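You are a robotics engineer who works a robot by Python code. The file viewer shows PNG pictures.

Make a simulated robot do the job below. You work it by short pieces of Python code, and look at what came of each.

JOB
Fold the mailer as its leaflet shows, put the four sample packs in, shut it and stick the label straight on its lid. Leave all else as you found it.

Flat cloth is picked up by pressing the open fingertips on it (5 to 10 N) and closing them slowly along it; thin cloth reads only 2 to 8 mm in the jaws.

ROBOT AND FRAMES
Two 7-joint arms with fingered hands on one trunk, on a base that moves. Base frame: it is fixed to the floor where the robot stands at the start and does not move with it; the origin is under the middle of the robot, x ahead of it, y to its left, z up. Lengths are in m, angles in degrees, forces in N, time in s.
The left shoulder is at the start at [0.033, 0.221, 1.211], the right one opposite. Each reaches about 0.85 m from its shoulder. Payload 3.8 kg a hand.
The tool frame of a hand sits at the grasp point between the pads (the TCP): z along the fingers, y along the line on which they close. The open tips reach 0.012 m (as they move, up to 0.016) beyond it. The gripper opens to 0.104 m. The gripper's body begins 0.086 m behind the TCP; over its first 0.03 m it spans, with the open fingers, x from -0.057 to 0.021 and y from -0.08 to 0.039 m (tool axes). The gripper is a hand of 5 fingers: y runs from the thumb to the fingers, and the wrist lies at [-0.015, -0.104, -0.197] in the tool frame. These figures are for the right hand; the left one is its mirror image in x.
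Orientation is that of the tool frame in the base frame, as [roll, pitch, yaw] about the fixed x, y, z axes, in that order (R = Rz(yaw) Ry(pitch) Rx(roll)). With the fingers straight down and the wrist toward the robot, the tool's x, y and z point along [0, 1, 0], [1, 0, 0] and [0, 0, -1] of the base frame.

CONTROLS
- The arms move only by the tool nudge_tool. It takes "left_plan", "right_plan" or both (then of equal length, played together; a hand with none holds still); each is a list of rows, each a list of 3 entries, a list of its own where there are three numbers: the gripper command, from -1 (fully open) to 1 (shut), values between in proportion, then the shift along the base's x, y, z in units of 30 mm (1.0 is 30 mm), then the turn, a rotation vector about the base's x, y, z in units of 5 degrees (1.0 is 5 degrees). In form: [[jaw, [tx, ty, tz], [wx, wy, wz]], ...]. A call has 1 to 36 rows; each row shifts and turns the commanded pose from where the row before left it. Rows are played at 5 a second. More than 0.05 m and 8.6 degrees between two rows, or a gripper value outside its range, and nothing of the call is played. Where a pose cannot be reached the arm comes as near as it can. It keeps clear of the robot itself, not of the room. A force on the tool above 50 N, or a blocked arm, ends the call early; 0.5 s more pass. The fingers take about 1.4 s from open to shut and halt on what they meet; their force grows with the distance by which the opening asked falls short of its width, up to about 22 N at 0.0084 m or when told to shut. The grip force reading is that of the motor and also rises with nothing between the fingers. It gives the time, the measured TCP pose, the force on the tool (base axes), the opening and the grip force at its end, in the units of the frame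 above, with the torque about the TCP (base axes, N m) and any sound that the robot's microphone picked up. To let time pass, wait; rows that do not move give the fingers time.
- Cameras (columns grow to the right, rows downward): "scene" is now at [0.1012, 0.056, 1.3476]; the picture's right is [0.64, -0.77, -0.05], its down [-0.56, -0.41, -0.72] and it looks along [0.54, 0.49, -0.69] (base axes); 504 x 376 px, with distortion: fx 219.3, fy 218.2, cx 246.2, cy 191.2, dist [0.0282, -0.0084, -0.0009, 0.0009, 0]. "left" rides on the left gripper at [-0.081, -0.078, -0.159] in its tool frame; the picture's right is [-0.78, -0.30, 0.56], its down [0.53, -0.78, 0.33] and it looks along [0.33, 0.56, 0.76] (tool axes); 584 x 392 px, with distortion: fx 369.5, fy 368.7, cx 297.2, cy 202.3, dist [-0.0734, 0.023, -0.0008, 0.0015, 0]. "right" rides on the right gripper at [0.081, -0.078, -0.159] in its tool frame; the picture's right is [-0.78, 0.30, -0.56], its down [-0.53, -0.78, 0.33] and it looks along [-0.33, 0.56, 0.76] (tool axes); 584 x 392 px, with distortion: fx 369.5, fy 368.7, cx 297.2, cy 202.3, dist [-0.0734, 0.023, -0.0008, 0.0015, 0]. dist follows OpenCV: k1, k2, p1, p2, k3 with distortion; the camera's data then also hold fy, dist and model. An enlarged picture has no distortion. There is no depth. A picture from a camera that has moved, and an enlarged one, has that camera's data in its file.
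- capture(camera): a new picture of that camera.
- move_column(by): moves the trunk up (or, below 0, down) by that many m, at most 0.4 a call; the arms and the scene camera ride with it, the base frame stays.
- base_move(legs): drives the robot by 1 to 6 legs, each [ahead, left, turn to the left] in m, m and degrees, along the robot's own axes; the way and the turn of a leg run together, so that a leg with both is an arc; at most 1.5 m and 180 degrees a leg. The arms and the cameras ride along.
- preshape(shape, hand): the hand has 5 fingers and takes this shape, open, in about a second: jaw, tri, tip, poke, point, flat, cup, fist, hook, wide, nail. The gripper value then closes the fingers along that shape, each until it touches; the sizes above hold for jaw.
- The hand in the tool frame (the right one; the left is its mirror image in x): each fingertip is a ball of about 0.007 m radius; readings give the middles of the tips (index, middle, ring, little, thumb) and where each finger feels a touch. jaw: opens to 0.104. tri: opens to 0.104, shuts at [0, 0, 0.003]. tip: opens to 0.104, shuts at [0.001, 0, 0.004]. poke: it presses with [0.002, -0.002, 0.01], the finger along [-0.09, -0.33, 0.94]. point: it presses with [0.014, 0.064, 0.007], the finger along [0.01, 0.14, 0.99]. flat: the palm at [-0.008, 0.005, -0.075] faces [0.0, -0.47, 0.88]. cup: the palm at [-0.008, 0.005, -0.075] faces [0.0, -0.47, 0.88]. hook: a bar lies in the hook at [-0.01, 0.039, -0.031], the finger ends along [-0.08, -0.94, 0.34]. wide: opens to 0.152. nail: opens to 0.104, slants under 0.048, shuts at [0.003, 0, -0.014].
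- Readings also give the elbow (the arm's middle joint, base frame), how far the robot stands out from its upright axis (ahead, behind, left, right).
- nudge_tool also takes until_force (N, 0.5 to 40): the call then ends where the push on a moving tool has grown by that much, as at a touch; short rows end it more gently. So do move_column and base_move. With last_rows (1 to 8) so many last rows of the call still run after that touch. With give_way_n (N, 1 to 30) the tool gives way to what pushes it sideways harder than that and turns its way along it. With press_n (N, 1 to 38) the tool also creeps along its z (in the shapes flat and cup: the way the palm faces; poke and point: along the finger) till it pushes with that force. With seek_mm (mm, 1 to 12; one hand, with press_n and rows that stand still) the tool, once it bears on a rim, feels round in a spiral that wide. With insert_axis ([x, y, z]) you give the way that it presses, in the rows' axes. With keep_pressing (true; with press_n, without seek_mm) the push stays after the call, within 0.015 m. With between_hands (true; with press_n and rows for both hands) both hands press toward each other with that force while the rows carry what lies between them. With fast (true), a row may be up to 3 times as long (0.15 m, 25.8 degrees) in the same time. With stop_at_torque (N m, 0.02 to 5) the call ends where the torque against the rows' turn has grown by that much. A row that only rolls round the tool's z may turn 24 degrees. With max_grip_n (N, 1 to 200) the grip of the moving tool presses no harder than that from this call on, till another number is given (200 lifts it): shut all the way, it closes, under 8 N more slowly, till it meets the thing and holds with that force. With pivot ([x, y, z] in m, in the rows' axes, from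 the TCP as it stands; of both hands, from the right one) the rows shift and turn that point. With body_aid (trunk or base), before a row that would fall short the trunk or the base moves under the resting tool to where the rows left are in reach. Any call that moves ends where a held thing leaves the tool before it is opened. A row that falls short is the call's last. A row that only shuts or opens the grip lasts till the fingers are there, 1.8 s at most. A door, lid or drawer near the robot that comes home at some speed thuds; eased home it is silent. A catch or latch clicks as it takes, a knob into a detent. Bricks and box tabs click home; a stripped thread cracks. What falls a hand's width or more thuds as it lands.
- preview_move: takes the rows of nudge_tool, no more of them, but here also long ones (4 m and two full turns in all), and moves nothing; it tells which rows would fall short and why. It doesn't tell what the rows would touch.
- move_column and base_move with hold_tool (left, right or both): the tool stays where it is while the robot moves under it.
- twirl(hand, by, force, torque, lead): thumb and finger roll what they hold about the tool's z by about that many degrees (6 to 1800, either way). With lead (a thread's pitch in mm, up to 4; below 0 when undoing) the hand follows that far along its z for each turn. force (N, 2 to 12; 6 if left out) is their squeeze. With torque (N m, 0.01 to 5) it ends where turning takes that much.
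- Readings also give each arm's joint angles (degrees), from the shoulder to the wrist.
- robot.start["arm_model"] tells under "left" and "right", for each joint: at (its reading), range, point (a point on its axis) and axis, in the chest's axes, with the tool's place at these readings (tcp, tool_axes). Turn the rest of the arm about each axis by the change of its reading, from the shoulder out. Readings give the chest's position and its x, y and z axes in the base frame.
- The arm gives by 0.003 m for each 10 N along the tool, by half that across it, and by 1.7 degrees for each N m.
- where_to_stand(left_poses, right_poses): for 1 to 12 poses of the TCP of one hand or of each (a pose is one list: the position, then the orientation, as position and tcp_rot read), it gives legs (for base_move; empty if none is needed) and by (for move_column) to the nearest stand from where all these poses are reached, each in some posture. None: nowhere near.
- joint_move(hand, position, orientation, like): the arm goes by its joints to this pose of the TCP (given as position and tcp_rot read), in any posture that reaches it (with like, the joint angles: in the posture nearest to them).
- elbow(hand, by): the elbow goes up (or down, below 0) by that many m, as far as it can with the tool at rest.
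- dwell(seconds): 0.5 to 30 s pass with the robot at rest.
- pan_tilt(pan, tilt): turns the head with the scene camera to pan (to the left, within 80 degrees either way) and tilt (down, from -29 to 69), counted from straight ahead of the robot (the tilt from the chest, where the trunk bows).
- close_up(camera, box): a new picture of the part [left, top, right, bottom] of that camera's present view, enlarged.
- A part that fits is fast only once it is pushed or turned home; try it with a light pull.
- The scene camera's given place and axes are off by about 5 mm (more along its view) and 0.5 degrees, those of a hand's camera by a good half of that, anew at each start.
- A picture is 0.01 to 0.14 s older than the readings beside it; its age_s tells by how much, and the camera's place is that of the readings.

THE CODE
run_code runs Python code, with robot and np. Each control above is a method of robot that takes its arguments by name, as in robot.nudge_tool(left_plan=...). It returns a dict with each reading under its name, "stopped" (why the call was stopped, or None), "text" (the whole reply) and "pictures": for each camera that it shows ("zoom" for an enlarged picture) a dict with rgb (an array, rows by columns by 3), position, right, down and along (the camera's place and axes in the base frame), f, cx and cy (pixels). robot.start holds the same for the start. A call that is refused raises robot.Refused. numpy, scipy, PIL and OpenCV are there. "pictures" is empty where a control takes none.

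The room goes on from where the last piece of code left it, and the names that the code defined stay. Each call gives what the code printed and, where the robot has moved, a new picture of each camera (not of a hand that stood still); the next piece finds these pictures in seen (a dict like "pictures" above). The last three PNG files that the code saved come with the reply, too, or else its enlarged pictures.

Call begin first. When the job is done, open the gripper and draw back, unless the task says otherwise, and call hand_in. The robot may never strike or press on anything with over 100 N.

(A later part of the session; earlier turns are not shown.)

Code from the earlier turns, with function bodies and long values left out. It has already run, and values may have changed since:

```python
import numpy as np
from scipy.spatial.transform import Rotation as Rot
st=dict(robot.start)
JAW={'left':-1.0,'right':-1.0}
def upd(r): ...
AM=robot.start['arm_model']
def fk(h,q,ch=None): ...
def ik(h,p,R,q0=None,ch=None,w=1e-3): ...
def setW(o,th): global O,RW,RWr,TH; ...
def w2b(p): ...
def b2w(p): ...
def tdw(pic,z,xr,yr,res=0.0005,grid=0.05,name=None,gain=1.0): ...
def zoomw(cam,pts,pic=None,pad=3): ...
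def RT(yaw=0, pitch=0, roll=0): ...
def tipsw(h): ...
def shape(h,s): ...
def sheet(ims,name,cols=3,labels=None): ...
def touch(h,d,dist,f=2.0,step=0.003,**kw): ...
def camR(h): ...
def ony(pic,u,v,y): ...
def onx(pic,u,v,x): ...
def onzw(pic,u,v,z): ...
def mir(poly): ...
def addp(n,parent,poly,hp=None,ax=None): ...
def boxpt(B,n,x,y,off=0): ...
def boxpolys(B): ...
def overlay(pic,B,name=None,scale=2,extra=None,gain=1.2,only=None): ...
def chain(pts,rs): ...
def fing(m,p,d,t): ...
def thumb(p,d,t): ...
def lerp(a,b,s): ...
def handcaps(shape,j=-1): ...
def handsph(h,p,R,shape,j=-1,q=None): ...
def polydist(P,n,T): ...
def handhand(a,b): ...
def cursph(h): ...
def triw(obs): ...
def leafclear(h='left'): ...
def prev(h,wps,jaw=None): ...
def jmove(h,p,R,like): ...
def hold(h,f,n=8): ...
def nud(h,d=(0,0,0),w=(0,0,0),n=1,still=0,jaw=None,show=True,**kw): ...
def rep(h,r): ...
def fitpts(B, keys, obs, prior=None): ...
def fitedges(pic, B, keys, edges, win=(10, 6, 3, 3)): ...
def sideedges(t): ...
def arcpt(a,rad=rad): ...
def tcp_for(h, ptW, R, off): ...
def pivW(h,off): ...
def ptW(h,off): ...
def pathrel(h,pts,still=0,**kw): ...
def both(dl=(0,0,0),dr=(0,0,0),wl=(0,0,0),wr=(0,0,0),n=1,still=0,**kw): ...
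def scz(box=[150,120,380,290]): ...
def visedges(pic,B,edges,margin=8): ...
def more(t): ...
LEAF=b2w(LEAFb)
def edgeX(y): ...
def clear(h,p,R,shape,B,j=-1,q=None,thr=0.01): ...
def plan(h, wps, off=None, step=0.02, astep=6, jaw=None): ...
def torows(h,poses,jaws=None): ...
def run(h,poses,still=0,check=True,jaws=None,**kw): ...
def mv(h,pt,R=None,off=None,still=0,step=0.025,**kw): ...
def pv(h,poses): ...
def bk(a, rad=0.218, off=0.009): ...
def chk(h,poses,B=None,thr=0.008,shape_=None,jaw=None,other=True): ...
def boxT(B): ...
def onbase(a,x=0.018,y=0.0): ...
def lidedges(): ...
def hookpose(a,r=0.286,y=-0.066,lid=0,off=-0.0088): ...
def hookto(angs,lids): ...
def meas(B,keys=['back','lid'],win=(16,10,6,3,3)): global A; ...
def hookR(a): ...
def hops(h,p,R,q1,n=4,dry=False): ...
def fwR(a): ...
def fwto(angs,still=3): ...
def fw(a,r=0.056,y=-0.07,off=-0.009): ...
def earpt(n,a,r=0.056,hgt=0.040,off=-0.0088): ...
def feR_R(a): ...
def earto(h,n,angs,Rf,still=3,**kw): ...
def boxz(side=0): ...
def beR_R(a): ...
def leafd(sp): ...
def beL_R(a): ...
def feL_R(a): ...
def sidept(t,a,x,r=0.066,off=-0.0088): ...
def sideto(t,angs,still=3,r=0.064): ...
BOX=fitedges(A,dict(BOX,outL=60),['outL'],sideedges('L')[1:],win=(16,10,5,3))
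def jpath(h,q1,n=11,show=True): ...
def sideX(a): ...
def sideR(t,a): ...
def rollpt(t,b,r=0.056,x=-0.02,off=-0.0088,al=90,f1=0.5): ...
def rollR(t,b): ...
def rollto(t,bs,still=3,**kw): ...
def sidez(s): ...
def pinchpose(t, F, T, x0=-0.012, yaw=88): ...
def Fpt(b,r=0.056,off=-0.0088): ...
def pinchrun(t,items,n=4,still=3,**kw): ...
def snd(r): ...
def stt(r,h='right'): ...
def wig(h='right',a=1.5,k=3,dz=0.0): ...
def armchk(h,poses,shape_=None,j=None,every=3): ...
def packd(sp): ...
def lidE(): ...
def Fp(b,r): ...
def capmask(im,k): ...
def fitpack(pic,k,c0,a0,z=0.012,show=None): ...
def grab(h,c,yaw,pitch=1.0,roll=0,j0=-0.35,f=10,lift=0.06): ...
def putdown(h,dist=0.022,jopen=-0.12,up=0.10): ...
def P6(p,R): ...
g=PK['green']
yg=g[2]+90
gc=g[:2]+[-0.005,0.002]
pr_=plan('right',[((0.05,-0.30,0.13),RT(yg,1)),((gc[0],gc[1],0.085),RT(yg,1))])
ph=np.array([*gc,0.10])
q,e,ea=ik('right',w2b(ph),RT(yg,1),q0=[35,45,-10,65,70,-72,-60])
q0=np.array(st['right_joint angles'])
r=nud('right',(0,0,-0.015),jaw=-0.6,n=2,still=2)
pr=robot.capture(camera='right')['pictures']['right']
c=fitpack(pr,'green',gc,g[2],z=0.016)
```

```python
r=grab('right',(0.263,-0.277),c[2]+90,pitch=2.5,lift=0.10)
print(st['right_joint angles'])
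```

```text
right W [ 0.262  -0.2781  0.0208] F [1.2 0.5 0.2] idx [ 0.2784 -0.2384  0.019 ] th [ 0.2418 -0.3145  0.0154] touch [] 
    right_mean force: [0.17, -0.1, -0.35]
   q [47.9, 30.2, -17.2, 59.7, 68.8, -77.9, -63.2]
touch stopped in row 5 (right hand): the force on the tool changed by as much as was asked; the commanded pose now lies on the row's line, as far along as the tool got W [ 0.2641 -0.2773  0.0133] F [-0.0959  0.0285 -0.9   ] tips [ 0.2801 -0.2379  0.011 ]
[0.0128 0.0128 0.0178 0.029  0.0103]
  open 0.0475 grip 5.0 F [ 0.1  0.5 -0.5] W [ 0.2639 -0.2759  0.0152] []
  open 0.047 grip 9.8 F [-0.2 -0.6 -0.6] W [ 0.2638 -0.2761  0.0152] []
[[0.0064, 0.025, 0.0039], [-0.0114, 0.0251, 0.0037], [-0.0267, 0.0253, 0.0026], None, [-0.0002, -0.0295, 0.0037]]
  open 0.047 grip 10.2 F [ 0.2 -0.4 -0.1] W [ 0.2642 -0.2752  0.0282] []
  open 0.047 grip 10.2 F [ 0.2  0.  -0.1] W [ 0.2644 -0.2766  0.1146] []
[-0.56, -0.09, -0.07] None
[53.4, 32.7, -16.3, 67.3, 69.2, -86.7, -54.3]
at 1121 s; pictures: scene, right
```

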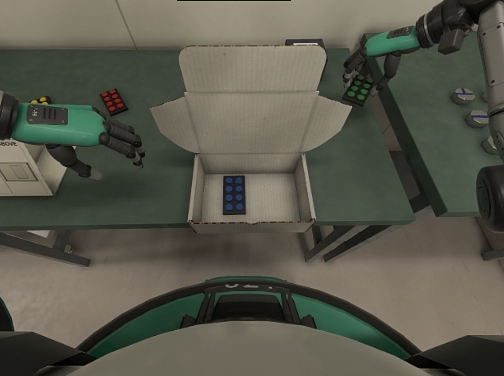

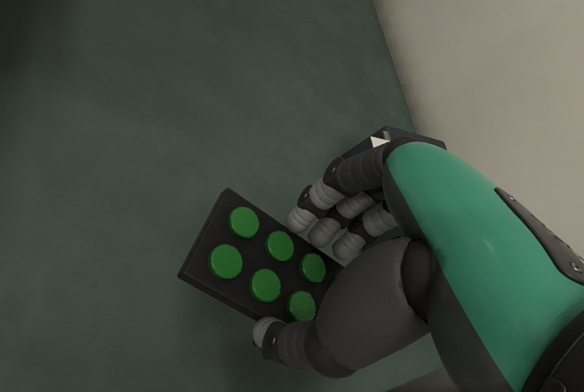

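```python
pr_=plan('right',[((0.14,-0.30,0.125),RT(70,2.5))]); chk('right',pr_,thr=0.03,jaw=0.1); r=run('right',pr_,still=0)
r=upd(robot.move_column(by=0.10,hold_tool='both')); print(r['stopped'],r['chest position'],r['left_joint angles'],r['right_joint angles'],ptW('left',[0,0,0]),ptW('right',[0,0,0]),r['right_opening'])
tp=np.array([BOX['x']+0.006,BOX['y']-0.042,0]); Rp=RT(90+BOX['yaw'],2.5)
pr_=plan('right',[((0.02,-0.28,0.125),RT(85,2.5)),((0.0,-0.2,0.125),Rp),(tp+[0,0,0.125],Rp),(tp+[0,0,0.032],Rp)]); chk('right',pr_,thr=0.02,jaw=0.1); armchk('right',pr_,j=0.1,every=5)
```

```text
chk 7 {} other hand (470.3, [-11.0, 46.0, -34.0], [11.0, 49.0, -35.0], 6)
right W [ 0.1398 -0.3008  0.1269] F [ 0.2 -1.2 -0.4] idx [ 0.144  -0.2704  0.1242] th [ 0.1278 -0.3333  0.1222] touch [[0.1431, -0.2745, 0.1238], [0.1583, -0.2805, 0.1238], [0.1743, -0.2871, 0.1241], None, [0.13, -0.3288, 0.1221]] 
   q [30.4, 45.4, -2.8, 95.4, 82.6, -94.3, -54.4]
None [0.0575, 0.2986, 1.2755] [-16.7, 56.3, 7.6, 124.4, 87.4, -68.0, -50.1] [24.2, 40.1, -8.4, 82.6, 77.4, -85.4, -66.2] [-0.0102  0.2391  0.1495] [ 0.1407 -0.2986  0.1253] 0.0467
chk 25 {'base': (17.1, (0, -31, 3), 24)} other hand (187.0, [-11.0, 46.0, -34.0], [11.0, 49.0, -35.0], 19)
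0 [ 0.123 -0.296  0.125] [ 21.  41.  -7.  86.  79. -86. -67.] 0.0002 leaf 0.717
5 [ 0.037 -0.283  0.125] [  4.  46.   1. 103.  85. -89. -70.] 0.0002 leaf 0.701
10 [ 0.004 -0.216  0.125] [  2.  44.  -4. 113.  82. -88. -66.] 0.0001 leaf 0.637
15 [ 0.003 -0.123  0.125] [  9.  36. -17. 117.  72. -87. -56.] 0.0001 leaf 0.544
20 [ 0.005 -0.046  0.106] [ 14.  27. -28. 113.  62. -84. -51.] 0.0001 leaf 0.467
24 [ 0.005 -0.046  0.032] [ 10.  26. -30. 104.  60. -76. -60.] 0.0001 leaf 0.464
min leaf 0.464 max err 0.0002
at 1125 s; pictures: scene, right
```

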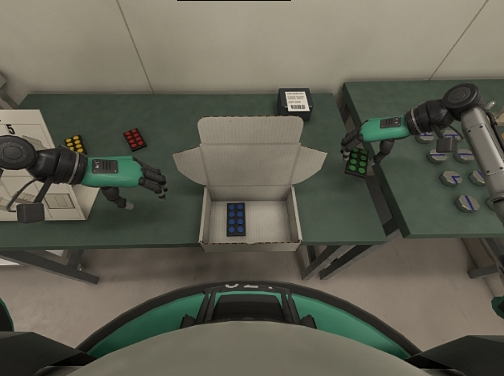

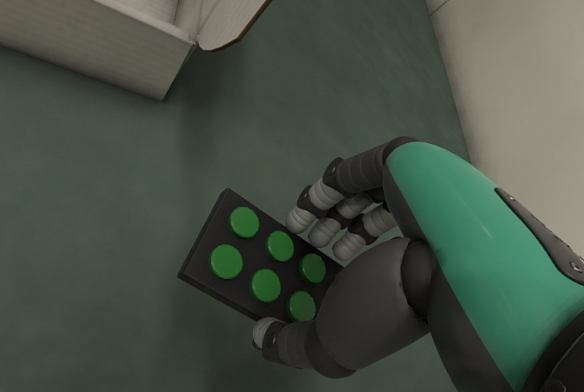

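```python
r=run('right',pr_,still=2); stt(r)
r=putdown('right')
pr_=plan('right',[((-0.02,-0.24,0.15),RT(70,5))]); r=run('right',pr_,still=0)
r=upd(robot.pan_tilt(pan=45,tilt=42))
```

```text
right W [ 0.0028 -0.0474  0.0323] F [ 0.2  0.6 -0.3] idx [-0.0034 -0.0191  0.0301] th [ 0.0028 -0.082   0.0275] touch [[-0.0035, -0.0223, 0.0294], [0.0127, -0.0218, 0.0294], [0.0291, -0.0232, 0.0298], None, [0.0031, -0.0755, 0.0281]] 
    right_mean force: [-0.09, 0.46, -0.48]
   q [10.3, 27.2, -31.6, 103.9, 61.1, -74.1, -59.0]
  open 0.0472 grip 10.6 F [ 0.2  0.6 -0.3] W [ 0.0028 -0.0474  0.0323] []
touch stopped in row 10 (right hand): the force on the tool changed by as much as was asked; the commanded pose now lies on the row's line, as far along as the tool got W [ 0.0043 -0.0482  0.0189] F [-0.1632  0.1528  0.9   ] tips [-0.0018 -0.0199  0.0167]
  open 0.0586 grip 0.1 F [ 0.6 -0.4  0.2] W [ 0.0043 -0.0482  0.0189] []
  open 0.0586 grip 0.0 F [-0.7 -0.1  0.6] W [ 0.0052 -0.0492  0.1183] []
right W [-0.0199 -0.2399  0.1502] F [-0.5 -0.7  0.3] idx [-0.0123 -0.2034  0.1489] th [-0.0313 -0.2737  0.144 ] touch [] 
   q [-17.0, 44.3, 13.4, 124.6, 81.7, -79.2, -53.3]
at 1140 s; pictures: scene, right
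```

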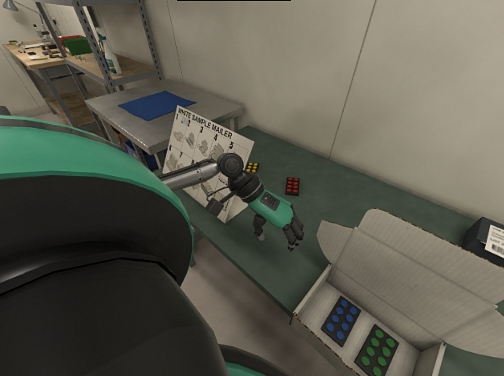

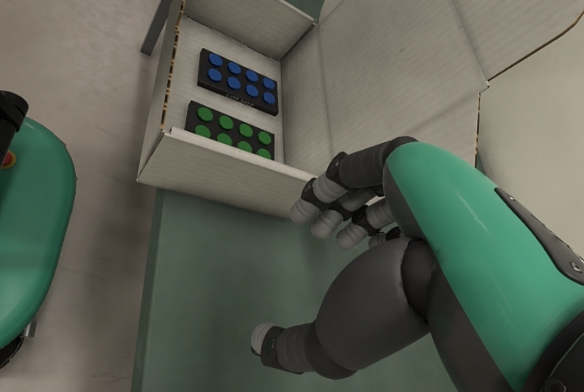

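```python
pl_=plan('left',[((0.02,0.27,0.17),RT(-30,10)),((0.10,0.29,0.17),RT(30,20))]); chk('left',pl_,thr=0.03); armchk('left',pl_,every=4)
r=run('left',pl_,still=2)
pl=robot.capture(camera='left')['pictures']['left']; overlay(pl,None,'a.png',extra=LEAF[::3],gain=1.4)
z=zoomw('scene',[[0,0.4,0],[0.4,0.4,0],[0.0,0.95,0],[0.16,0.95,0.3],[0.4,0.9,0]]); overlay(z,None,'b.png',extra=LEAF[::3]); print(len(LEAF),LEAF[[0,-1]])
```

```text
chk 18 {} other hand (331.7, [-85.0, -88.0, -170.0], [-11.0, 49.0, -35.0], 17)
0 [-0.006  0.244  0.154] [-20.  55.  10. 125.  85. -65. -46.] 0.0002 leaf 0.191
4 [0.011 0.261 0.165] [-27.  47.  18. 132.  69. -59. -25.] 0.0002 leaf 0.187
8 [0.035 0.274 0.17 ] [-26.  37.  16. 137.  43. -59.  -2.] 0.0003 leaf 0.161
12 [0.064 0.281 0.17 ] [-19.  23.   7. 137.  12. -64.  16.] 0.0003 leaf 0.139
16 [0.093 0.288 0.17 ] [-11.  10.  -2. 133. -19. -70.  31.] 0.0003 leaf 0.123
17 [0.1  0.29 0.17] [ -9.   7.  -4. 130. -26. -72.  35.] 0.0002 leaf 0.12
min leaf 0.12 max err 0.0003
left W [0.1    0.2895 0.17  ] F [ 0.2 -0.4  1.1] idx [0.1334 0.3015 0.1783] th [0.0707 0.2723 0.1543] touch [] 
    left_mean force: [-0.04, 0.2, -0.45]
   q [-8.6, 12.5, -5.4, 130.6, -24.1, -73.9, 39.4]
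240 [[0.1622 0.4659 0.264 ]
 [0.0268 0.9482 0.01  ]]
at 1144 s; pictures: scene, left, a.png, b.png
```

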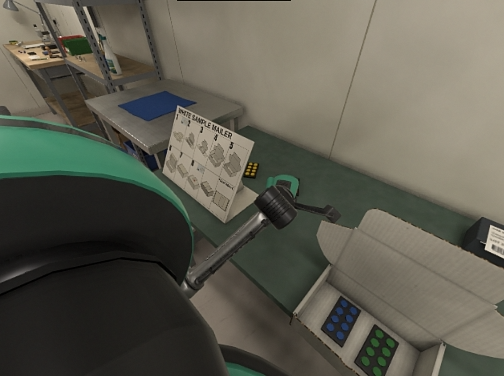

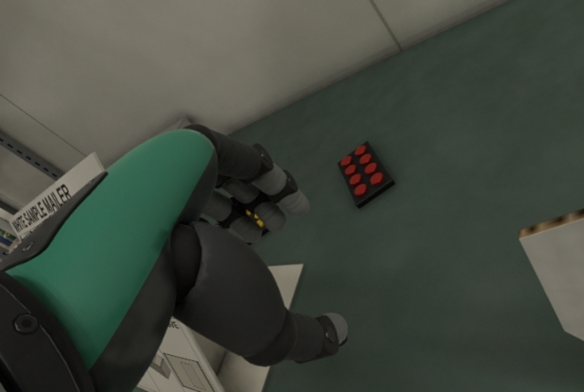

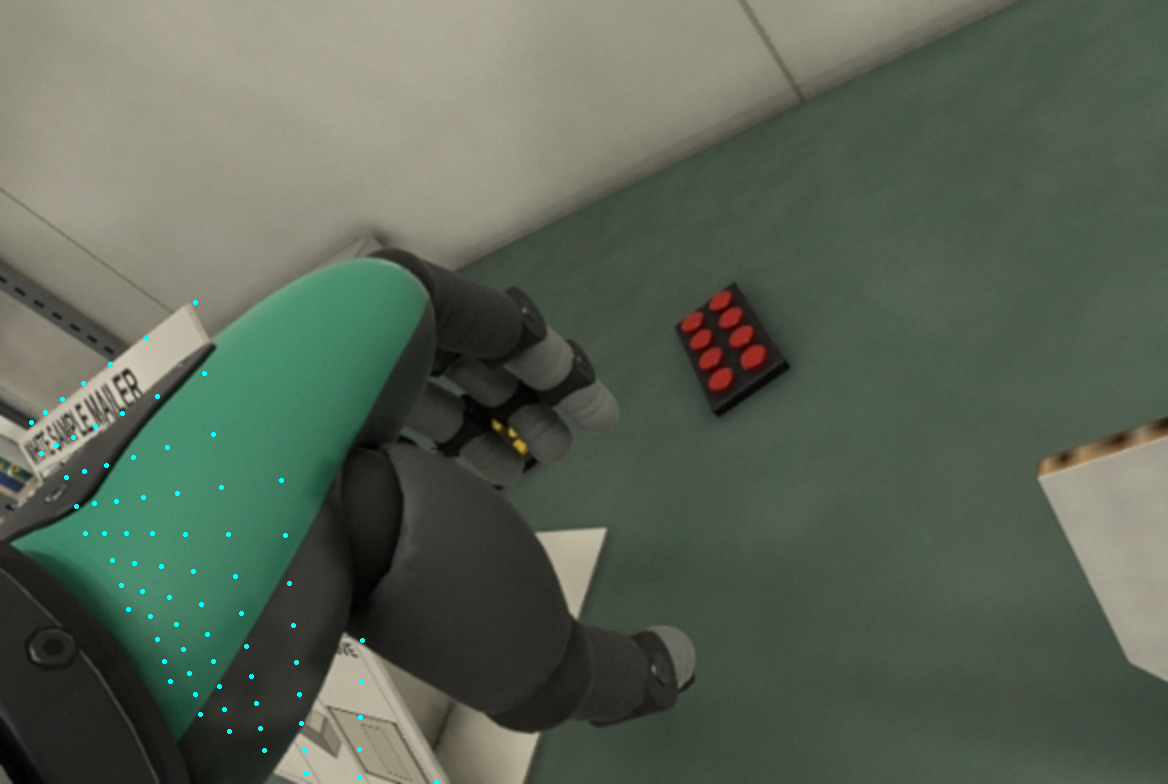

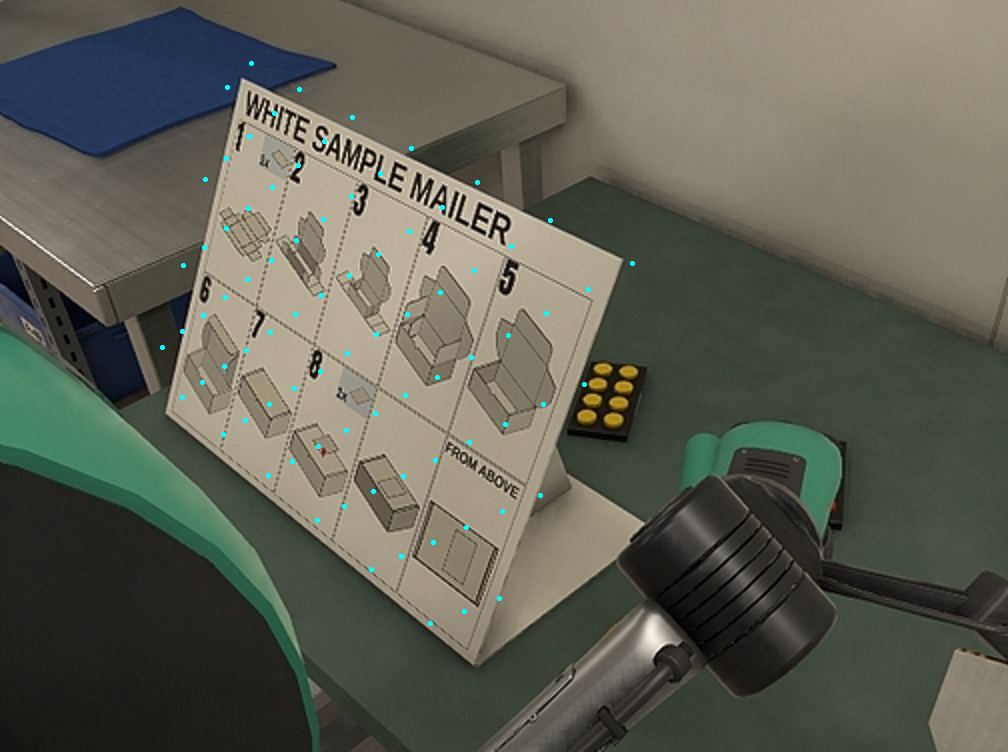

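```python
print(onzw(pl,303,264,0.002))
print(onzw(z,568/2,487/2,0.002))
FOOT=np.array([[x,y,0.002] for x in np.linspace(0.01,0.19,7) for y in np.linspace(0.465,0.9,12)]+[[0.19-0.08*s,y,0.17*s] for s in np.linspace(0,1,7) for y in np.linspace(0.54,0.84,7)])
EDG=np.linspace([0.009,0.468,0.01],[0.162,0.466,0.264],25)
LEAF=np.vstack([LEAF,FOOT,EDG])
def chestat(X,Y,hd,tr):
    off=np.interp(tr,[-0.1,0],[0.005,-0.019]); zz=0.478+tr; pit=np.interp(tr,[-0.1,0],[6.6,1.8]); a=np.radians(hd)
    c=w2b(np.array([X+off*np.cos(a),Y+off*np.sin(a),zz])); C=(RWr*Rot.from_euler('z',hd,degrees=True)*Rot.from_euler('y',pit,degrees=True)).as_matrix(); return c,C
def armsph(h,q,ch,shape_,j):
    P,Rt,pts,_=fk(h,q,ch); sp=handsph(h,b2w(P),Rot.from_matrix(Rt),shape_,j)
    F=b2w(np.linspace(pts[5],pts[3],20)); U=b2w(np.linspace(pts[3],pts[1],15))
    return np.vstack([sp[0],F,U]),np.concatenate([sp[1],np.linspace(0.033,0.045,20),np.full(15,0.055)]),b2w(pts[3])
T_=boxT(BOX)
def boxd(sp): return round(float(min((polydist(sp[0],k,T_)-sp[1]).min() for k in ('lid','tuck','dustL','dustR','outL','front','back'))),3)
yc=np.array([0.296,0.610]); rc=np.array([0.333,0.412])
for X,Y,hd in ((-0.344,0.0,-30),(-0.344,0.05,-45),(-0.31,0.05,-30),(-0.31,0.05,-45),(-0.31,0.1,-45),(-0.31,0.1,-60)):
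  for yaw in (105,122):
    ch=chestat(X,Y,hd,-0.1); out=[]
    for q0 in ([30,40,0,50,-60,-80,60],[10,60,40,50,-90,-80,60],[50,40,-40,50,-20,-80,60]):
        q,e,ea=ik('left',w2b(np.array([*yc,0.012])),RT(yaw,1),q0=q0,ch=ch); sp=armsph('left',q,ch,'jaw',-0.4)
        out.append((np.round(q).astype(int).tolist(),round(e,1),leafd(sp),boxd(sp),sp[2].round(2).tolist()))
    print(X,Y,hd,yaw); [print('    ',o) for o in out]
```

```text
[0.2046 0.4744 0.002 ]
[0.1892 0.5604 0.002 ]
-0.344 0.0 -30 105
     ([55, 57, 30, 11, -32, -70, 82], np.float64(1.0), 0.015, 0.123, [0.04, 0.33, 0.29])
     ([59, 55, 60, 11, -64, -68, 80], np.float64(1.0), 0.015, 0.123, [0.04, 0.32, 0.29])
     ([53, 61, -9, 11, 7, -71, 86], np.float64(1.0), 0.015, 0.123, [0.04, 0.33, 0.3])
-0.344 0.0 -30 122
     ([55, 57, 30, 11, -33, -75, 97], np.float64(7.9), 0.019, 0.121, [0.04, 0.32, 0.3])
     ([59, 54, 56, 11, -61, -73, 95], np.float64(7.9), 0.019, 0.121, [0.04, 0.32, 0.3])
     ([54, 60, -4, 11, 2, -76, 100], np.float64(7.9), 0.019, 0.121, [0.04, 0.32, 0.3])
-0.344 0.05 -45 105
     ([17, 48, 75, 47, -35, -83, 71], np.float64(0.0), 0.032, 0.085, [0.04, 0.31, 0.2])
     ([30, 47, 84, 47, -53, -77, 65], np.float64(0.0), 0.046, 0.056, [0.06, 0.29, 0.21])
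     ([2, 52, 64, 47, -13, -86, 79], np.float64(0.0), 0.012, 0.12, [0.02, 0.35, 0.21])
-0.344 0.05 -45 122
     ([26, 65, 56, 16, -26, -83, 95], np.float64(0.0), 0.024, 0.112, [0.07, 0.33, 0.28])
     ([35, 63, 78, 16, -57, -81, 91], np.float64(0.0), 0.028, 0.107, [0.08, 0.33, 0.28])
     ([17, 70, 18, 15, 19, -83, 100], np.float64(0.1), 0.019, 0.121, [0.07, 0.34, 0.29])
-0.31 0.05 -30 105
     ([30, 37, 51, 57, -34, -89, 72], np.float64(0.0), 0.023, 0.112, [0.03, 0.34, 0.18])
     ([40, 32, 63, 57, -51, -83, 66], np.float64(0.0), 0.042, 0.074, [0.05, 0.3, 0.19])
     ([16, 48, 36, 57, -8, -93, 84], np.float64(0.0), -0.01, 0.16, [-0.0, 0.39, 0.2])
-0.31 0.05 -30 122
     ([39, 44, 45, 40, -36, -94, 90], np.float64(0.0), 0.022, 0.113, [0.05, 0.35, 0.22])
     ([49, 39, 62, 40, -60, -88, 85], np.float64(0.0), 0.039, 0.087, [0.07, 0.32, 0.23])
     ([28, 56, 17, 40, 2, -97, 102], np.float64(0.0), -0.009, 0.154, [0.04, 0.39, 0.24])
-0.31 0.05 -45 105
     ([15, 40, 81, 60, -37, -85, 65], np.float64(0.0), 0.046, 0.064, [0.05, 0.3, 0.17])
     ([27, 39, 88, 60, -51, -79, 59], np.float64(0.0), 0.054, 0.033, [0.08, 0.27, 0.18])
     ([1, 43, 72, 60, -19, -90, 73], np.float64(0.0), 0.022, 0.101, [0.03, 0.34, 0.18])
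-0.31 0.05 -45 122
     ([18, 49, 77, 45, -40, -91, 83], np.float64(0.0), 0.046, 0.07, [0.08, 0.31, 0.21])
     ([30, 48, 86, 45, -58, -86, 78], np.float64(0.0), 0.047, 0.049, [0.1, 0.29, 0.21])
     ([3, 52, 66, 45, -16, -95, 91], np.float64(0.0), 0.023, 0.101, [0.05, 0.35, 0.22])
-0.31 0.1 -45 105
     ([18, 33, 77, 71, -39, -90, 65], np.float64(0.0), 0.04, 0.088, [0.04, 0.32, 0.15])
     ([28, 31, 83, 71, -51, -85, 59], np.float64(0.0), 0.054, 0.054, [0.07, 0.29, 0.16])
     ([4, 36, 69, 71, -22, -96, 74], np.float64(0.0), 0.012, 0.128, [0.02, 0.36, 0.15])
-0.31 0.1 -45 122
     ([22, 39, 75, 59, -44, -97, 82], np.float64(0.0), 0.044, 0.086, [0.07, 0.33, 0.18])
     ([33, 38, 83, 59, -59, -91, 77], np.float64(0.0), 0.047, 0.058, [0.09, 0.3, 0.18])
     ([8, 43, 66, 59, -23, -103, 90], np.float64(0.0), 0.014, 0.123, [0.04, 0.37, 0.18])
-0.31 0.1 -60 105
     ([3, 37, 103, 67, -38, -86, 61], np.float64(0.0), 0.054, 0.047, [0.06, 0.29, 0.16])
     ([17, 40, 110, 67, -54, -78, 53], np.float64(0.0), 0.054, 0.009, [0.1, 0.25, 0.17])
     ([-14, 35, 94, 67, -18, -91, 71], np.float64(0.0), 0.027, 0.092, [0.03, 0.34, 0.16])
-0.31 0.1 -60 122
     ([3, 44, 103, 55, -43, -92, 78], np.float64(0.0), 0.047, 0.049, [0.09, 0.3, 0.18])
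     ([17, 47, 111, 55, -62, -85, 72], np.float64(0.0), 0.047, 0.024, [0.12, 0.27, 0.2])
     ([-14, 42, 92, 55, -19, -98, 87], np.float64(0.0), 0.031, 0.086, [0.06, 0.34, 0.19])
at 1144 s; pictures: none, as the robot has not moved
```

```python
def chestat(X,Y,hd,tr):
    off=np.interp(tr,[-0.1,0,0.1],[0.005,-0.019,-0.03]); zz=0.478+tr; pit=np.interp(tr,[-0.1,0,0.1],[6.6,1.8,0]); a=np.radians(hd)
    c=w2b(np.array([X+off*np.cos(a),Y+off*np.sin(a),zz])); C=(RWr*Rot.from_euler('z',hd,degrees=True)*Rot.from_euler('y',pit,degrees=True)).as_matrix(); return c,C
for X,Y,hd,tr in ((-0.30,0.35,45,0),(-0.30,0.40,45,0),(-0.30,0.35,60,0),(-0.27,0.35,45,0),(-0.27,0.32,60,0)):
  for cc,yaw in ((yc,110),(yc,122),(rc,110)):
    ch=chestat(X,Y,hd,tr); out=[]
    for q0 in ([30,40,0,50,60,-80,-60],[0,70,40,50,100,-60,-60],[50,10,-30,50,40,-80,-60]):
        q,e,ea=ik('right',w2b(np.array([*cc,0.012])),RT(yaw,1),q0=q0,ch=ch); sp=armsph('right',q,ch,'jaw',-0.4)
        out.append((np.round(q).astype(int).tolist(),float(round(e,1)),leafd(sp),boxd(sp),sp[2].round(2).tolist()))
    print(X,Y,hd,cc,yaw); [print('    ',o) for o in out]
r=upd(robot.pan_tilt(pan=25,tilt=66))
pl_=plan('left',[((0.0,0.27,0.2),RT(-20,15))]); chk('left',pl_,thr=0.03); r=run('left',pl_,still=1)
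```

```text
-0.3 0.35 45 [0.296 0.61 ] 110
     ([60, 12, -9, 11, 56, -65, -92], 0.9, 0.025, 0.17, [0.09, 0.35, 0.35])
     ([60, 12, -10, 11, 57, -64, -92], 0.9, 0.025, 0.17, [0.09, 0.35, 0.35])
     ([60, 12, -13, 11, 59, -64, -92], 0.9, 0.025, 0.17, [0.09, 0.35, 0.35])
-0.3 0.35 45 [0.296 0.61 ] 122
     ([60, 12, -15, 11, 61, -67, -101], 5.7, 0.024, 0.172, [0.09, 0.35, 0.35])
     ([60, 12, -16, 11, 62, -67, -101], 5.7, 0.024, 0.172, [0.09, 0.35, 0.35])
     ([60, 12, -16, 11, 62, -67, -101], 5.7, 0.024, 0.172, [0.09, 0.35, 0.35])
-0.3 0.35 45 [0.333 0.412] 110
     ([30, 33, -1, 49, 68, -81, -91], 0.0, 0.116, 0.019, [0.08, 0.2, 0.28])
     ([31, 36, -8, 49, 75, -79, -90], 0.0, 0.116, 0.022, [0.09, 0.19, 0.28])
     ([30, 32, 1, 49, 66, -82, -92], 0.0, 0.116, 0.018, [0.08, 0.2, 0.27])
-0.3 0.4 45 [0.296 0.61 ] 110
     ([43, 20, -9, 40, 59, -73, -83], 0.0, 0.024, 0.124, [0.08, 0.34, 0.29])
     ([43, 21, -14, 40, 64, -72, -83], 0.0, 0.027, 0.121, [0.09, 0.33, 0.29])
     ([43, 20, -10, 40, 60, -73, -83], 0.0, 0.024, 0.123, [0.08, 0.34, 0.29])
-0.3 0.4 45 [0.296 0.61 ] 122
     ([59, 16, -8, 12, 56, -75, -104], 0.3, 0.017, 0.194, [0.1, 0.38, 0.35])
     ([59, 16, -10, 12, 58, -75, -104], 0.3, 0.017, 0.193, [0.1, 0.38, 0.35])
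     ([59, 16, -12, 11, 60, -75, -104], 0.3, 0.018, 0.194, [0.1, 0.38, 0.35])
-0.3 0.4 45 [0.333 0.412] 110
     ([24, 37, 3, 53, 71, -84, -93], 0.0, 0.116, 0.023, [0.08, 0.21, 0.27])
     ([24, 41, -5, 53, 79, -80, -92], 0.0, 0.116, 0.028, [0.08, 0.2, 0.28])
     ([24, 35, 6, 53, 68, -85, -94], 0.0, 0.116, 0.023, [0.08, 0.22, 0.27])
-0.3 0.35 60 [0.296 0.61 ] 110
     ([28, 31, -1, 54, 64, -72, -75], 0.0, 0.048, 0.085, [0.1, 0.3, 0.27])
     ([29, 35, -8, 54, 71, -68, -74], 0.0, 0.054, 0.082, [0.11, 0.29, 0.27])
     ([28, 29, 2, 54, 62, -73, -76], 0.0, 0.046, 0.086, [0.1, 0.31, 0.26])
-0.3 0.35 60 [0.296 0.61 ] 122
     ([37, 30, -3, 42, 65, -78, -90], 0.0, 0.035, 0.12, [0.11, 0.33, 0.29])
     ([37, 32, -9, 42, 71, -76, -89], 0.0, 0.04, 0.119, [0.12, 0.33, 0.29])
     ([37, 30, -3, 42, 65, -78, -90], 0.0, 0.035, 0.121, [0.11, 0.33, 0.29])
-0.3 0.35 60 [0.333 0.412] 110
     ([2, 40, 23, 65, 74, -82, -88], 0.0, 0.116, 0.0, [0.09, 0.19, 0.26])
     ([-2, 51, 9, 65, 92, -71, -86], 0.0, 0.116, -0.001, [0.11, 0.16, 0.3])
     ([6, 34, 30, 65, 65, -87, -90], 0.0, 0.116, -0.003, [0.08, 0.21, 0.25])
-0.27 0.35 45 [0.296 0.61 ] 110
     ([44, 15, -12, 39, 57, -70, -79], 0.0, 0.042, 0.102, [0.1, 0.31, 0.29])
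     ([45, 16, -16, 39, 61, -69, -78], 0.0, 0.045, 0.1, [0.1, 0.31, 0.29])
     ([44, 15, -13, 39, 58, -70, -79], 0.0, 0.042, 0.101, [0.1, 0.31, 0.29])
-0.27 0.35 45 [0.296 0.61 ] 122
     ([60, 11, -10, 11, 55, -71, -100], 0.4, 0.034, 0.172, [0.12, 0.36, 0.35])
     ([60, 11, -11, 11, 57, -71, -100], 0.4, 0.034, 0.172, [0.12, 0.36, 0.35])
     ([60, 11, -13, 11, 59, -71, -100], 0.4, 0.034, 0.172, [0.12, 0.36, 0.35])
-0.27 0.35 45 [0.333 0.412] 110
     ([21, 34, 0, 62, 70, -81, -85], 0.0, 0.116, -0.007, [0.09, 0.17, 0.26])
     ([22, 39, -8, 62, 78, -76, -84], 0.0, 0.116, -0.004, [0.1, 0.16, 0.27])
     ([21, 31, 4, 62, 66, -83, -86], 0.0, 0.116, -0.009, [0.09, 0.18, 0.25])
-0.27 0.32 60 [0.296 0.61 ] 110
     ([28, 28, -3, 58, 62, -70, -70], 0.0, 0.064, 0.065, [0.12, 0.28, 0.26])
     ([28, 32, -10, 58, 68, -67, -68], 0.0, 0.07, 0.065, [0.13, 0.27, 0.27])
     ([28, 27, -1, 58, 60, -71, -70], 0.0, 0.062, 0.066, [0.12, 0.28, 0.26])
-0.27 0.32 60 [0.296 0.61 ] 122
     ([35, 27, -5, 47, 64, -76, -84], 0.0, 0.056, 0.097, [0.13, 0.31, 0.28])
     ([36, 30, -11, 47, 69, -74, -83], 0.0, 0.061, 0.097, [0.14, 0.3, 0.28])
     ([35, 27, -4, 47, 63, -76, -84], 0.0, 0.055, 0.097, [0.13, 0.31, 0.27])
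-0.27 0.32 60 [0.333 0.412] 110
     ([0, 37, 22, 73, 72, -80, -82], 0.0, 0.116, -0.02, [0.1, 0.15, 0.25])
     ([-5, 51, 7, 73, 91, -67, -80], 0.0, 0.116, -0.019, [0.13, 0.12, 0.29])
     ([4, 30, 29, 73, 62, -86, -84], 0.0, 0.116, -0.029, [0.09, 0.18, 0.23])
chk 9 {} other hand (339.2, [-85.0, -88.0, -170.0], [-11.0, 49.0, -35.0], 0)
NOT RUN: left hand would fall short: row 7, 8 (row 7: joint 4 at its end (1 is at the shoulder); short by 0.012 m and 5.0 degrees; the last pose is in reach with the trunk moved by 0.05 m; with body_aid the robot looks for a place from which the rows are in reach)
Traceback (most recent call last):
  File "code167", line 12, in <module>
    pl_=plan('left',[((0.0,0.27,0.2),RT(-20,15))]); chk('left',pl_,thr=0.03); r=run('left',pl_,still=1)
                                                                                ~~~^^^^^^^^^^^^^^^^^^^^
  File "code60", line 38, in run
    if not t.startswith('every row'): print('NOT RUN:',t); raise RuntimeError(t)
                                                           ^^^^^^^^^^^^^^^^^^^^^
RuntimeError: left hand would fall short: row 7, 8 (row 7: joint 4 at its end (1 is at the shoulder); short by 0.012 m and 5.0 degrees; the last pose is in reach with the trunk moved by 0.05 m; with body_aid the robot looks for a place from which the rows are in reach)
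at 1146 s; pictures: scene
```

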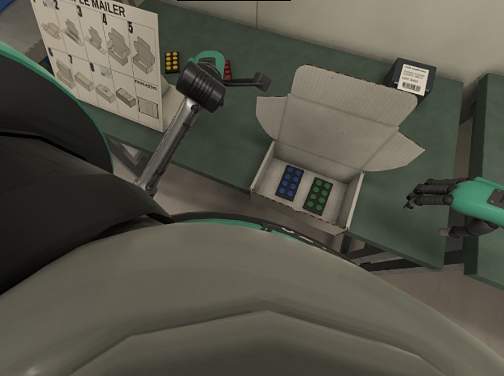

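```python
r=upd(robot.pan_tilt(pan=0,tilt=62))
pl_=plan('left',[((0.04,0.27,0.15),RT(-30,15)),((0.0,0.24,0.15),RT(-60,10))]); chk('left',pl_,thr=0.03); r=run('left',pl_,still=1)
sc=robot.capture(camera='scene')['pictures']['scene']
tdw(sc,-0.79,(-0.8,0.6),(-0.9,1.2),res=0.0018,grid=0.1,gain=1.6,name='a.png')
```

```text
chk 16 {} other hand (338.3, [-85.0, -88.0, -170.0], [-11.0, 49.0, -35.0], 0)
left W [-0.0002  0.2406  0.1489] F [ 0.3 -0.1  0. ] idx [0.0123 0.2064 0.1511] th [-0.0184  0.2718  0.1392] touch [] 
   q [-30.7, 68.7, 12.1, 125.8, 94.0, -45.1, -45.8]
at 1151 s; pictures: scene, left, a.png
```

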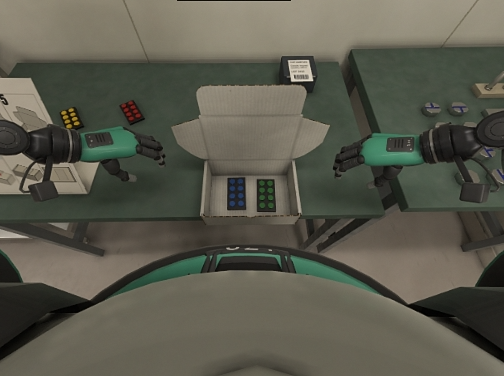

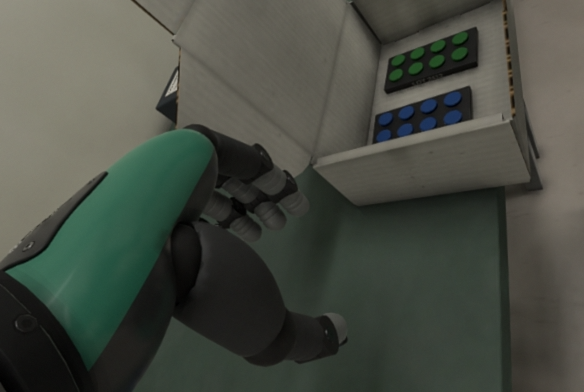

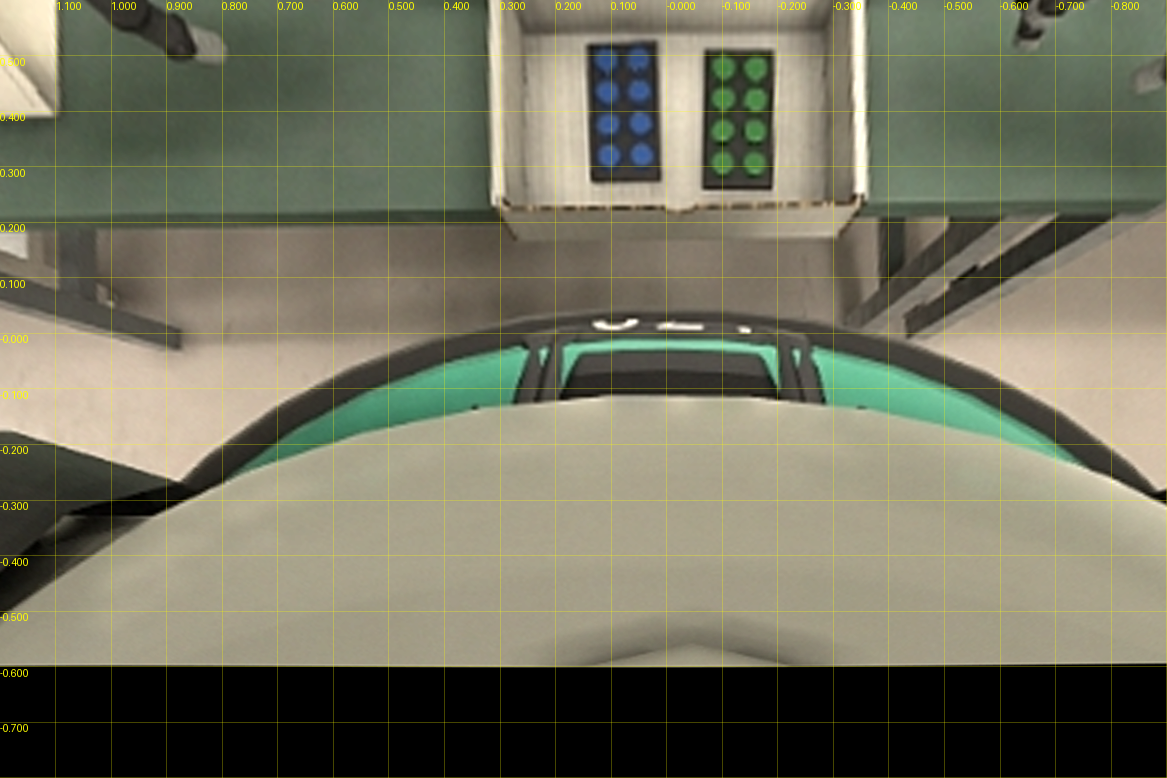

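```python
r=shape('left','wide'); print(r['left_opening'],r['left_fingertips'])
for j in (-0.6,-0.45,-0.3):
    r=nud('left',jaw=j,n=1,still=2,show=False); print(j,r['left_opening'],r['left_fingertips'])
for tr in (-0.1,):
  ch=chestat(-0.344,0.008,-0.25,tr)
  for zz in (0.012,0.1):
    for q0 in ([30,20,0,50,-20,-80,30],[10,60,40,50,-60,-80,30],[50,20,-40,50,20,-80,30],[30,60,-60,50,60,-60,30]):
        q,e,ea=ik('left',w2b(np.array([*rc,zz])),RT(33,1),q0=q0,ch=ch); sp=armsph('left',q,ch,'jaw',-1)
        print(zz,np.round(q).astype(int).tolist(),float(round(e,1)),leafd(sp),boxd(sp),sp[2].round(2).tolist())
```

```text
0.1496 [[-0.0062, 0.081, -0.0143], [0.011, 0.0808, -0.0113], [0.028, 0.0786, -0.0132], [0.0445, 0.0754, -0.0354], [0.0008, -0.0813, -0.0141]]
-0.6 0.1235 [[-0.0054, 0.0668, -0.0033], [0.0103, 0.0673, -0.0014], [0.0275, 0.0678, -0.0051], [0.0428, 0.0646, -0.0257], [-0.0004, -0.0681, -0.0039]]
-0.45 0.112 [[-0.0062, 0.0609, 0.0012], [0.0108, 0.0624, 0.0027], [0.0265, 0.0627, -0.0016], [0.043, 0.0601, -0.0205], [0.0005, -0.0628, -0.0001]]
-0.3 0.0948 [[-0.0063, 0.056, 0.0039], [0.0107, 0.0549, 0.0034], [0.0272, 0.057, -0.0001], [0.0423, 0.0545, -0.0169], [0.0, -0.057, 0.0013]]
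0.012 [48, 14, 3, 56, -6, -64, 25] 0.0 0.083 0.115 [-0.09, 0.3, 0.18]
0.012 [51, 4, 21, 56, -21, -62, 15] 0.0 0.093 0.089 [-0.08, 0.26, 0.18]
0.012 [52, 31, -29, 56, 17, -63, 42] 0.0 0.064 0.149 [-0.09, 0.37, 0.21]
0.012 [63, 40, -56, 56, 34, -58, 53] 0.0 0.054 0.163 [-0.09, 0.4, 0.25]
0.1 [53, 15, 3, 65, -6, -77, 22] 0.0 0.078 0.12 [-0.08, 0.31, 0.2]
0.1 [55, 5, 19, 65, -19, -75, 12] 0.0 0.085 0.091 [-0.06, 0.26, 0.2]
0.1 [57, 34, -26, 65, 19, -75, 39] 0.0 0.062 0.164 [-0.09, 0.38, 0.23]
0.1 [68, 44, -53, 65, 37, -69, 50] 0.0 0.056 0.186 [-0.09, 0.41, 0.28]
at 1157 s; pictures: scene, left
```

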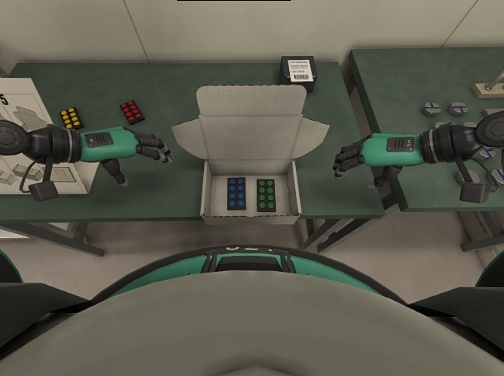

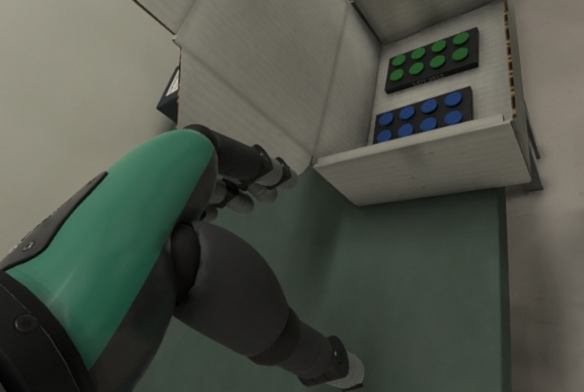

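```python
def fullchk(h,poses,shape_=None,j=None,every=100):
    q=st[h+'_joint angles']; sh=shape_ or st[h+'_shape']; sh='jaw' if sh=='wide' else sh; j=JAW[h] if j is None else j; ml=1; mb=1; me=0
    global T_; T_=boxT(BOX)
    for i,(p,R) in enumerate(poses):
        q,e,ea=ik(h,w2b(p),R,q0=q); sp=armsph(h,q,None,sh,j); l=leafd(sp); b=boxd(sp); ml=min(ml,l); mb=min(mb,b); me=max(me,e)
        if (i%every==0 and i) or i==len(poses)-1: print('  ',i,p.round(3),np.round(q,0),'leaf',l,'box',b,'elbow',sp[2].round(2))
    print('min leaf',ml,'box',mb,'max err',round(me,2)); return ml,mb
def nowclear(h):
    sh=st[h+'_shape']; sp=armsph(h,st[h+'_joint angles'],None,'jaw' if sh=='wide' else sh,-1); print('now leaf',leafd(sp),'box',boxd(sp),'elbow',sp[2].round(2))
r=nud('left',jaw=0.0,n=1,still=1,show=False)
pl_=plan('left',[((0.04,0.28,0.14),RT(-25,12)),((0.15,0.325,0.12),RT(25,12))]); fullchk('left',pl_,j=-0.3,every=5)
r=run('left',pl_,still=1); nowclear('left')
r=upd(robot.move_column(by=-0.10,hold_tool='both')); print(r['stopped'],r['left_joint angles'],ptW('left',[0,0,0])); nowclear('left')
pl_=plan('left',[((0.25,0.365,0.10),RT(33,3)),((*rc,0.085),RT(33,1))]); fullchk('left',pl_,j=-1,every=4); pv('left',pl_)
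```

```text
5 [0.04 0.28 0.14] [-32.  53.  14. 129.  53. -42.  -2.] leaf 0.15 box 0.072 elbow [-0.39  0.46  0.32]
   10 [0.101 0.305 0.129] [-13.  35.   2. 124.  18. -59.  23.] leaf 0.108 box 0.095 elbow [-0.36  0.4   0.24]
   14 [0.15  0.325 0.12 ] [  1.  23.  -4. 114.  -5. -70.  38.] leaf 0.089 box 0.037 elbow [-0.3   0.34  0.21]
min leaf 0.089 box 0.037 max err 0.0
left W [0.1502 0.3247 0.1207] F [ 0.2  0.2 -0.3] idx [0.1936 0.3377 0.1262] th [0.1099 0.306  0.1083] touch [] 
   q [1.5, 26.6, -6.1, 113.8, -4.0, -70.8, 42.0]
now leaf 0.089 box 0.04 elbow [-0.3   0.35  0.22]
None [10.8, 30.4, -1.6, 127.4, 3.6, -88.0, 38.1] [0.1498 0.325  0.1216]
now leaf 0.09 box 0.039 elbow [-0.25  0.37  0.13]
   4 [0.233 0.358 0.104] [ 30.  27.  -6. 101.   5. -88.  37.] leaf 0.091 box 0.108 elbow [-0.17  0.35  0.15]
   8 [0.3   0.393 0.091] [ 44.  25.  -8.  77.   5. -80.  33.] leaf 0.082 box 0.133 elbow [-0.11  0.34  0.18]
   10 [0.333 0.412 0.085] [ 53.  23.  -9.  62.   5. -74.  30.] leaf 0.071 box 0.138 elbow [-0.09  0.34  0.21]
min leaf 0.071 box 0.044 max err 0.0
11 every row is in reach
at 1164 s; pictures: scene, left
```

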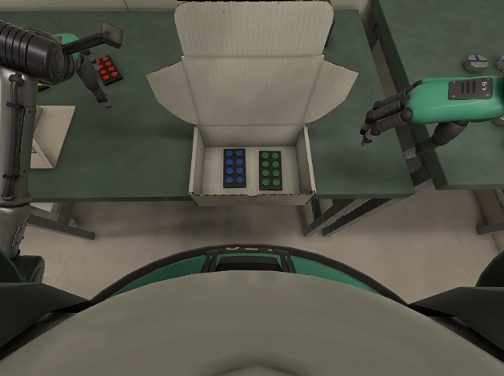

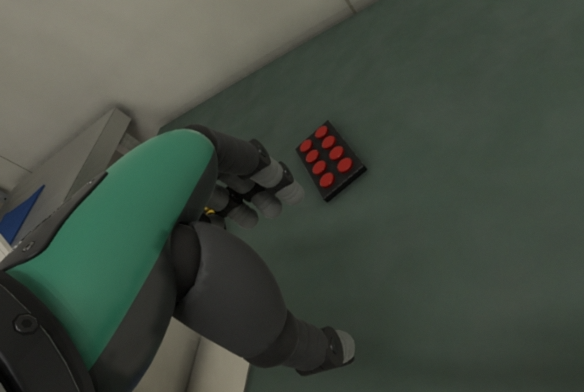

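```python
pa=robot.capture(camera='left')['pictures']['left']
for zz in (0.010,0.013,0.016): fitpack(pa,'red',rc,33,z=zz)
r=run('left',pl_,still=2,jaws=[-0.5]*len(pl_)); nowclear('left')
pl=robot.capture(camera='left')['pictures']['left']
for zz in (0.010,0.013,0.016): c=fitpack(pl,'red',rc,33,z=zz)
tdw(pl,0.010,(0.24,0.42),(0.32,0.5),res=0.0003,grid=0.02,gain=1.6,name='a.png'); print(tipsw('left'))
```

```text
red n 8 c [0.3414 0.4227] ang 33.3 scale 1.029 rms 0.07
red n 8 c [0.3384 0.4201] ang 33.3 scale 1.016 rms 0.07
red n 8 c [0.3353 0.4175] ang 33.3 scale 1.005 rms 0.07
left W [0.3335 0.4132 0.0838] F [-0.7 -0.1  0. ] idx [0.3889 0.4416 0.084 ] th [0.2797 0.3783 0.0838] touch [] 
    left_mean force: [0.78, 0.48, -0.09]
   q [52.7, 23.2, -9.2, 62.3, 5.0, -74.0, 29.5]
now leaf 0.071 box 0.137 elbow [-0.09  0.34  0.21]
red n 8 c [0.3358 0.4198] ang 33.6 scale 1.018 rms 0.08
red n 8 c [0.3354 0.4183] ang 33.6 scale 1.005 rms 0.07
red n 8 c [0.3351 0.4167] ang 33.6 scale 0.992 rms 0.07
[[0.3889 0.4416 0.084 ]
 [0.3808 0.4571 0.0837]
 [0.3731 0.4707 0.0879]
 [0.3621 0.4824 0.1084]
 [0.2797 0.3783 0.0838]]
at 1167 s; pictures: scene, left, a.png
```

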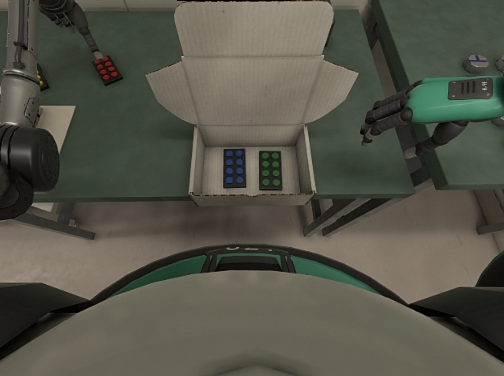

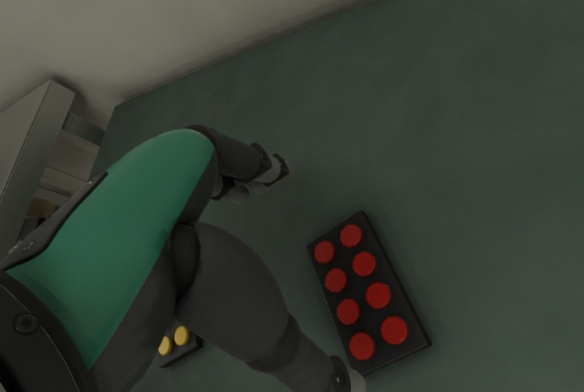

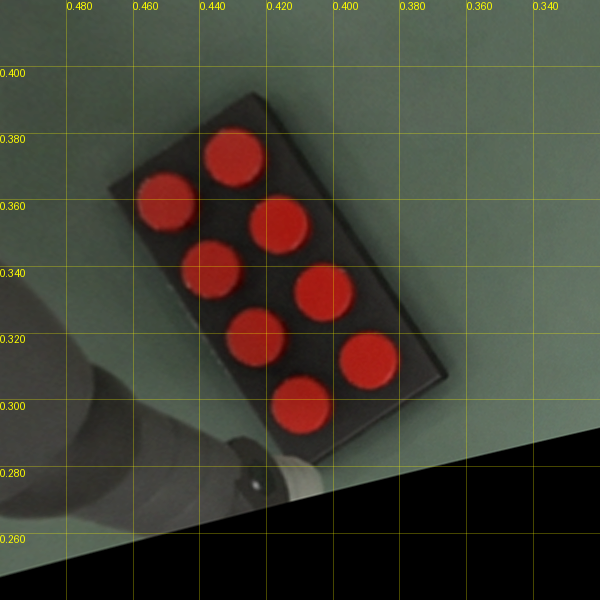

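```python
h='left'; R=RT(33.5,1); p=np.array([0.335,0.4165,0])
ps=plan(h,[(p+[0,0,0.05],R),(p+[0,0,0.022],R)],step=0.015); r=run(h,ps,still=2)
e=p-ptW(h,[0,0,0]); e[2]=0; r=nud(h,e,n=1,still=1,show=False)
r=touch(h,(0,0,-1),0.016,f=2.0,step=0.002); print(tipsw(h))
dz=0.0105-tipsw(h)[[0,1,4],2].min(); r=nud(h,(0,0,dz),n=1,still=1,show=False)
r=nud(h,jaw=-0.3,n=1,still=1,show=False,max_grip_n=10); stt(r,h)
r=nud(h,jaw=0.5,n=1,still=3,show=False,max_grip_n=10); stt(r,h); print(r.get(h+'_touch'),tipsw(h))
r=nud(h,(0,0,0.012),n=3,still=1,show=False); stt(r,h)
r=nud(h,(0,0,0.06),n=4,still=2,show=False); stt(r,h); nowclear(h)
```

```text
left W [0.3338 0.4157 0.0222] F [-0.3 -0.3  0.2] idx [0.389  0.4445 0.0221] th [0.2803 0.3805 0.0225] touch [] 
    left_mean force: [-0.13, 0.01, -0.5]
   q [50.5, 21.7, -9.4, 55.1, 3.8, -65.0, 31.3]
touch None W [0.3363 0.4166 0.0076] F [-0.3703 -1.2461  1.9   ] tips [0.3915 0.4454 0.0077]
[[0.3915 0.4454 0.0077]
 [0.3833 0.4608 0.0072]
 [0.3755 0.4744 0.0114]
 [0.3643 0.4862 0.0318]
 [0.2827 0.3814 0.0077]]
  open 0.1046 grip 10.0 F [0.5 0.6 2.3] W [0.3365 0.4168 0.0107] []
  open 0.0941 grip 10.0 F [-0.3 -0.1  2.6] W [0.3361 0.4169 0.0103] []
[[-0.0051, 0.051, -0.0023], None, [0.0266, 0.0506, 0.001], None, [-0.001, -0.0532, -0.0032]] [[0.3868 0.4429 0.0089]
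 [0.3782 0.4577 0.0062]
 [0.368  0.47   0.0101]
 [0.3562 0.4825 0.0272]
 [0.2853 0.384  0.0088]]
  open 0.0949 grip 10.4 F [-1.   0.6  0.1] W [0.3356 0.4157 0.0204] []
  open 0.095 grip 10.0 F [-1.2 -0.2 -0.1] W [0.3344 0.4165 0.0827] []
now leaf 0.067 box 0.139 elbow [-0.08  0.34  0.21]
at 1177 s; pictures: scene, left
```

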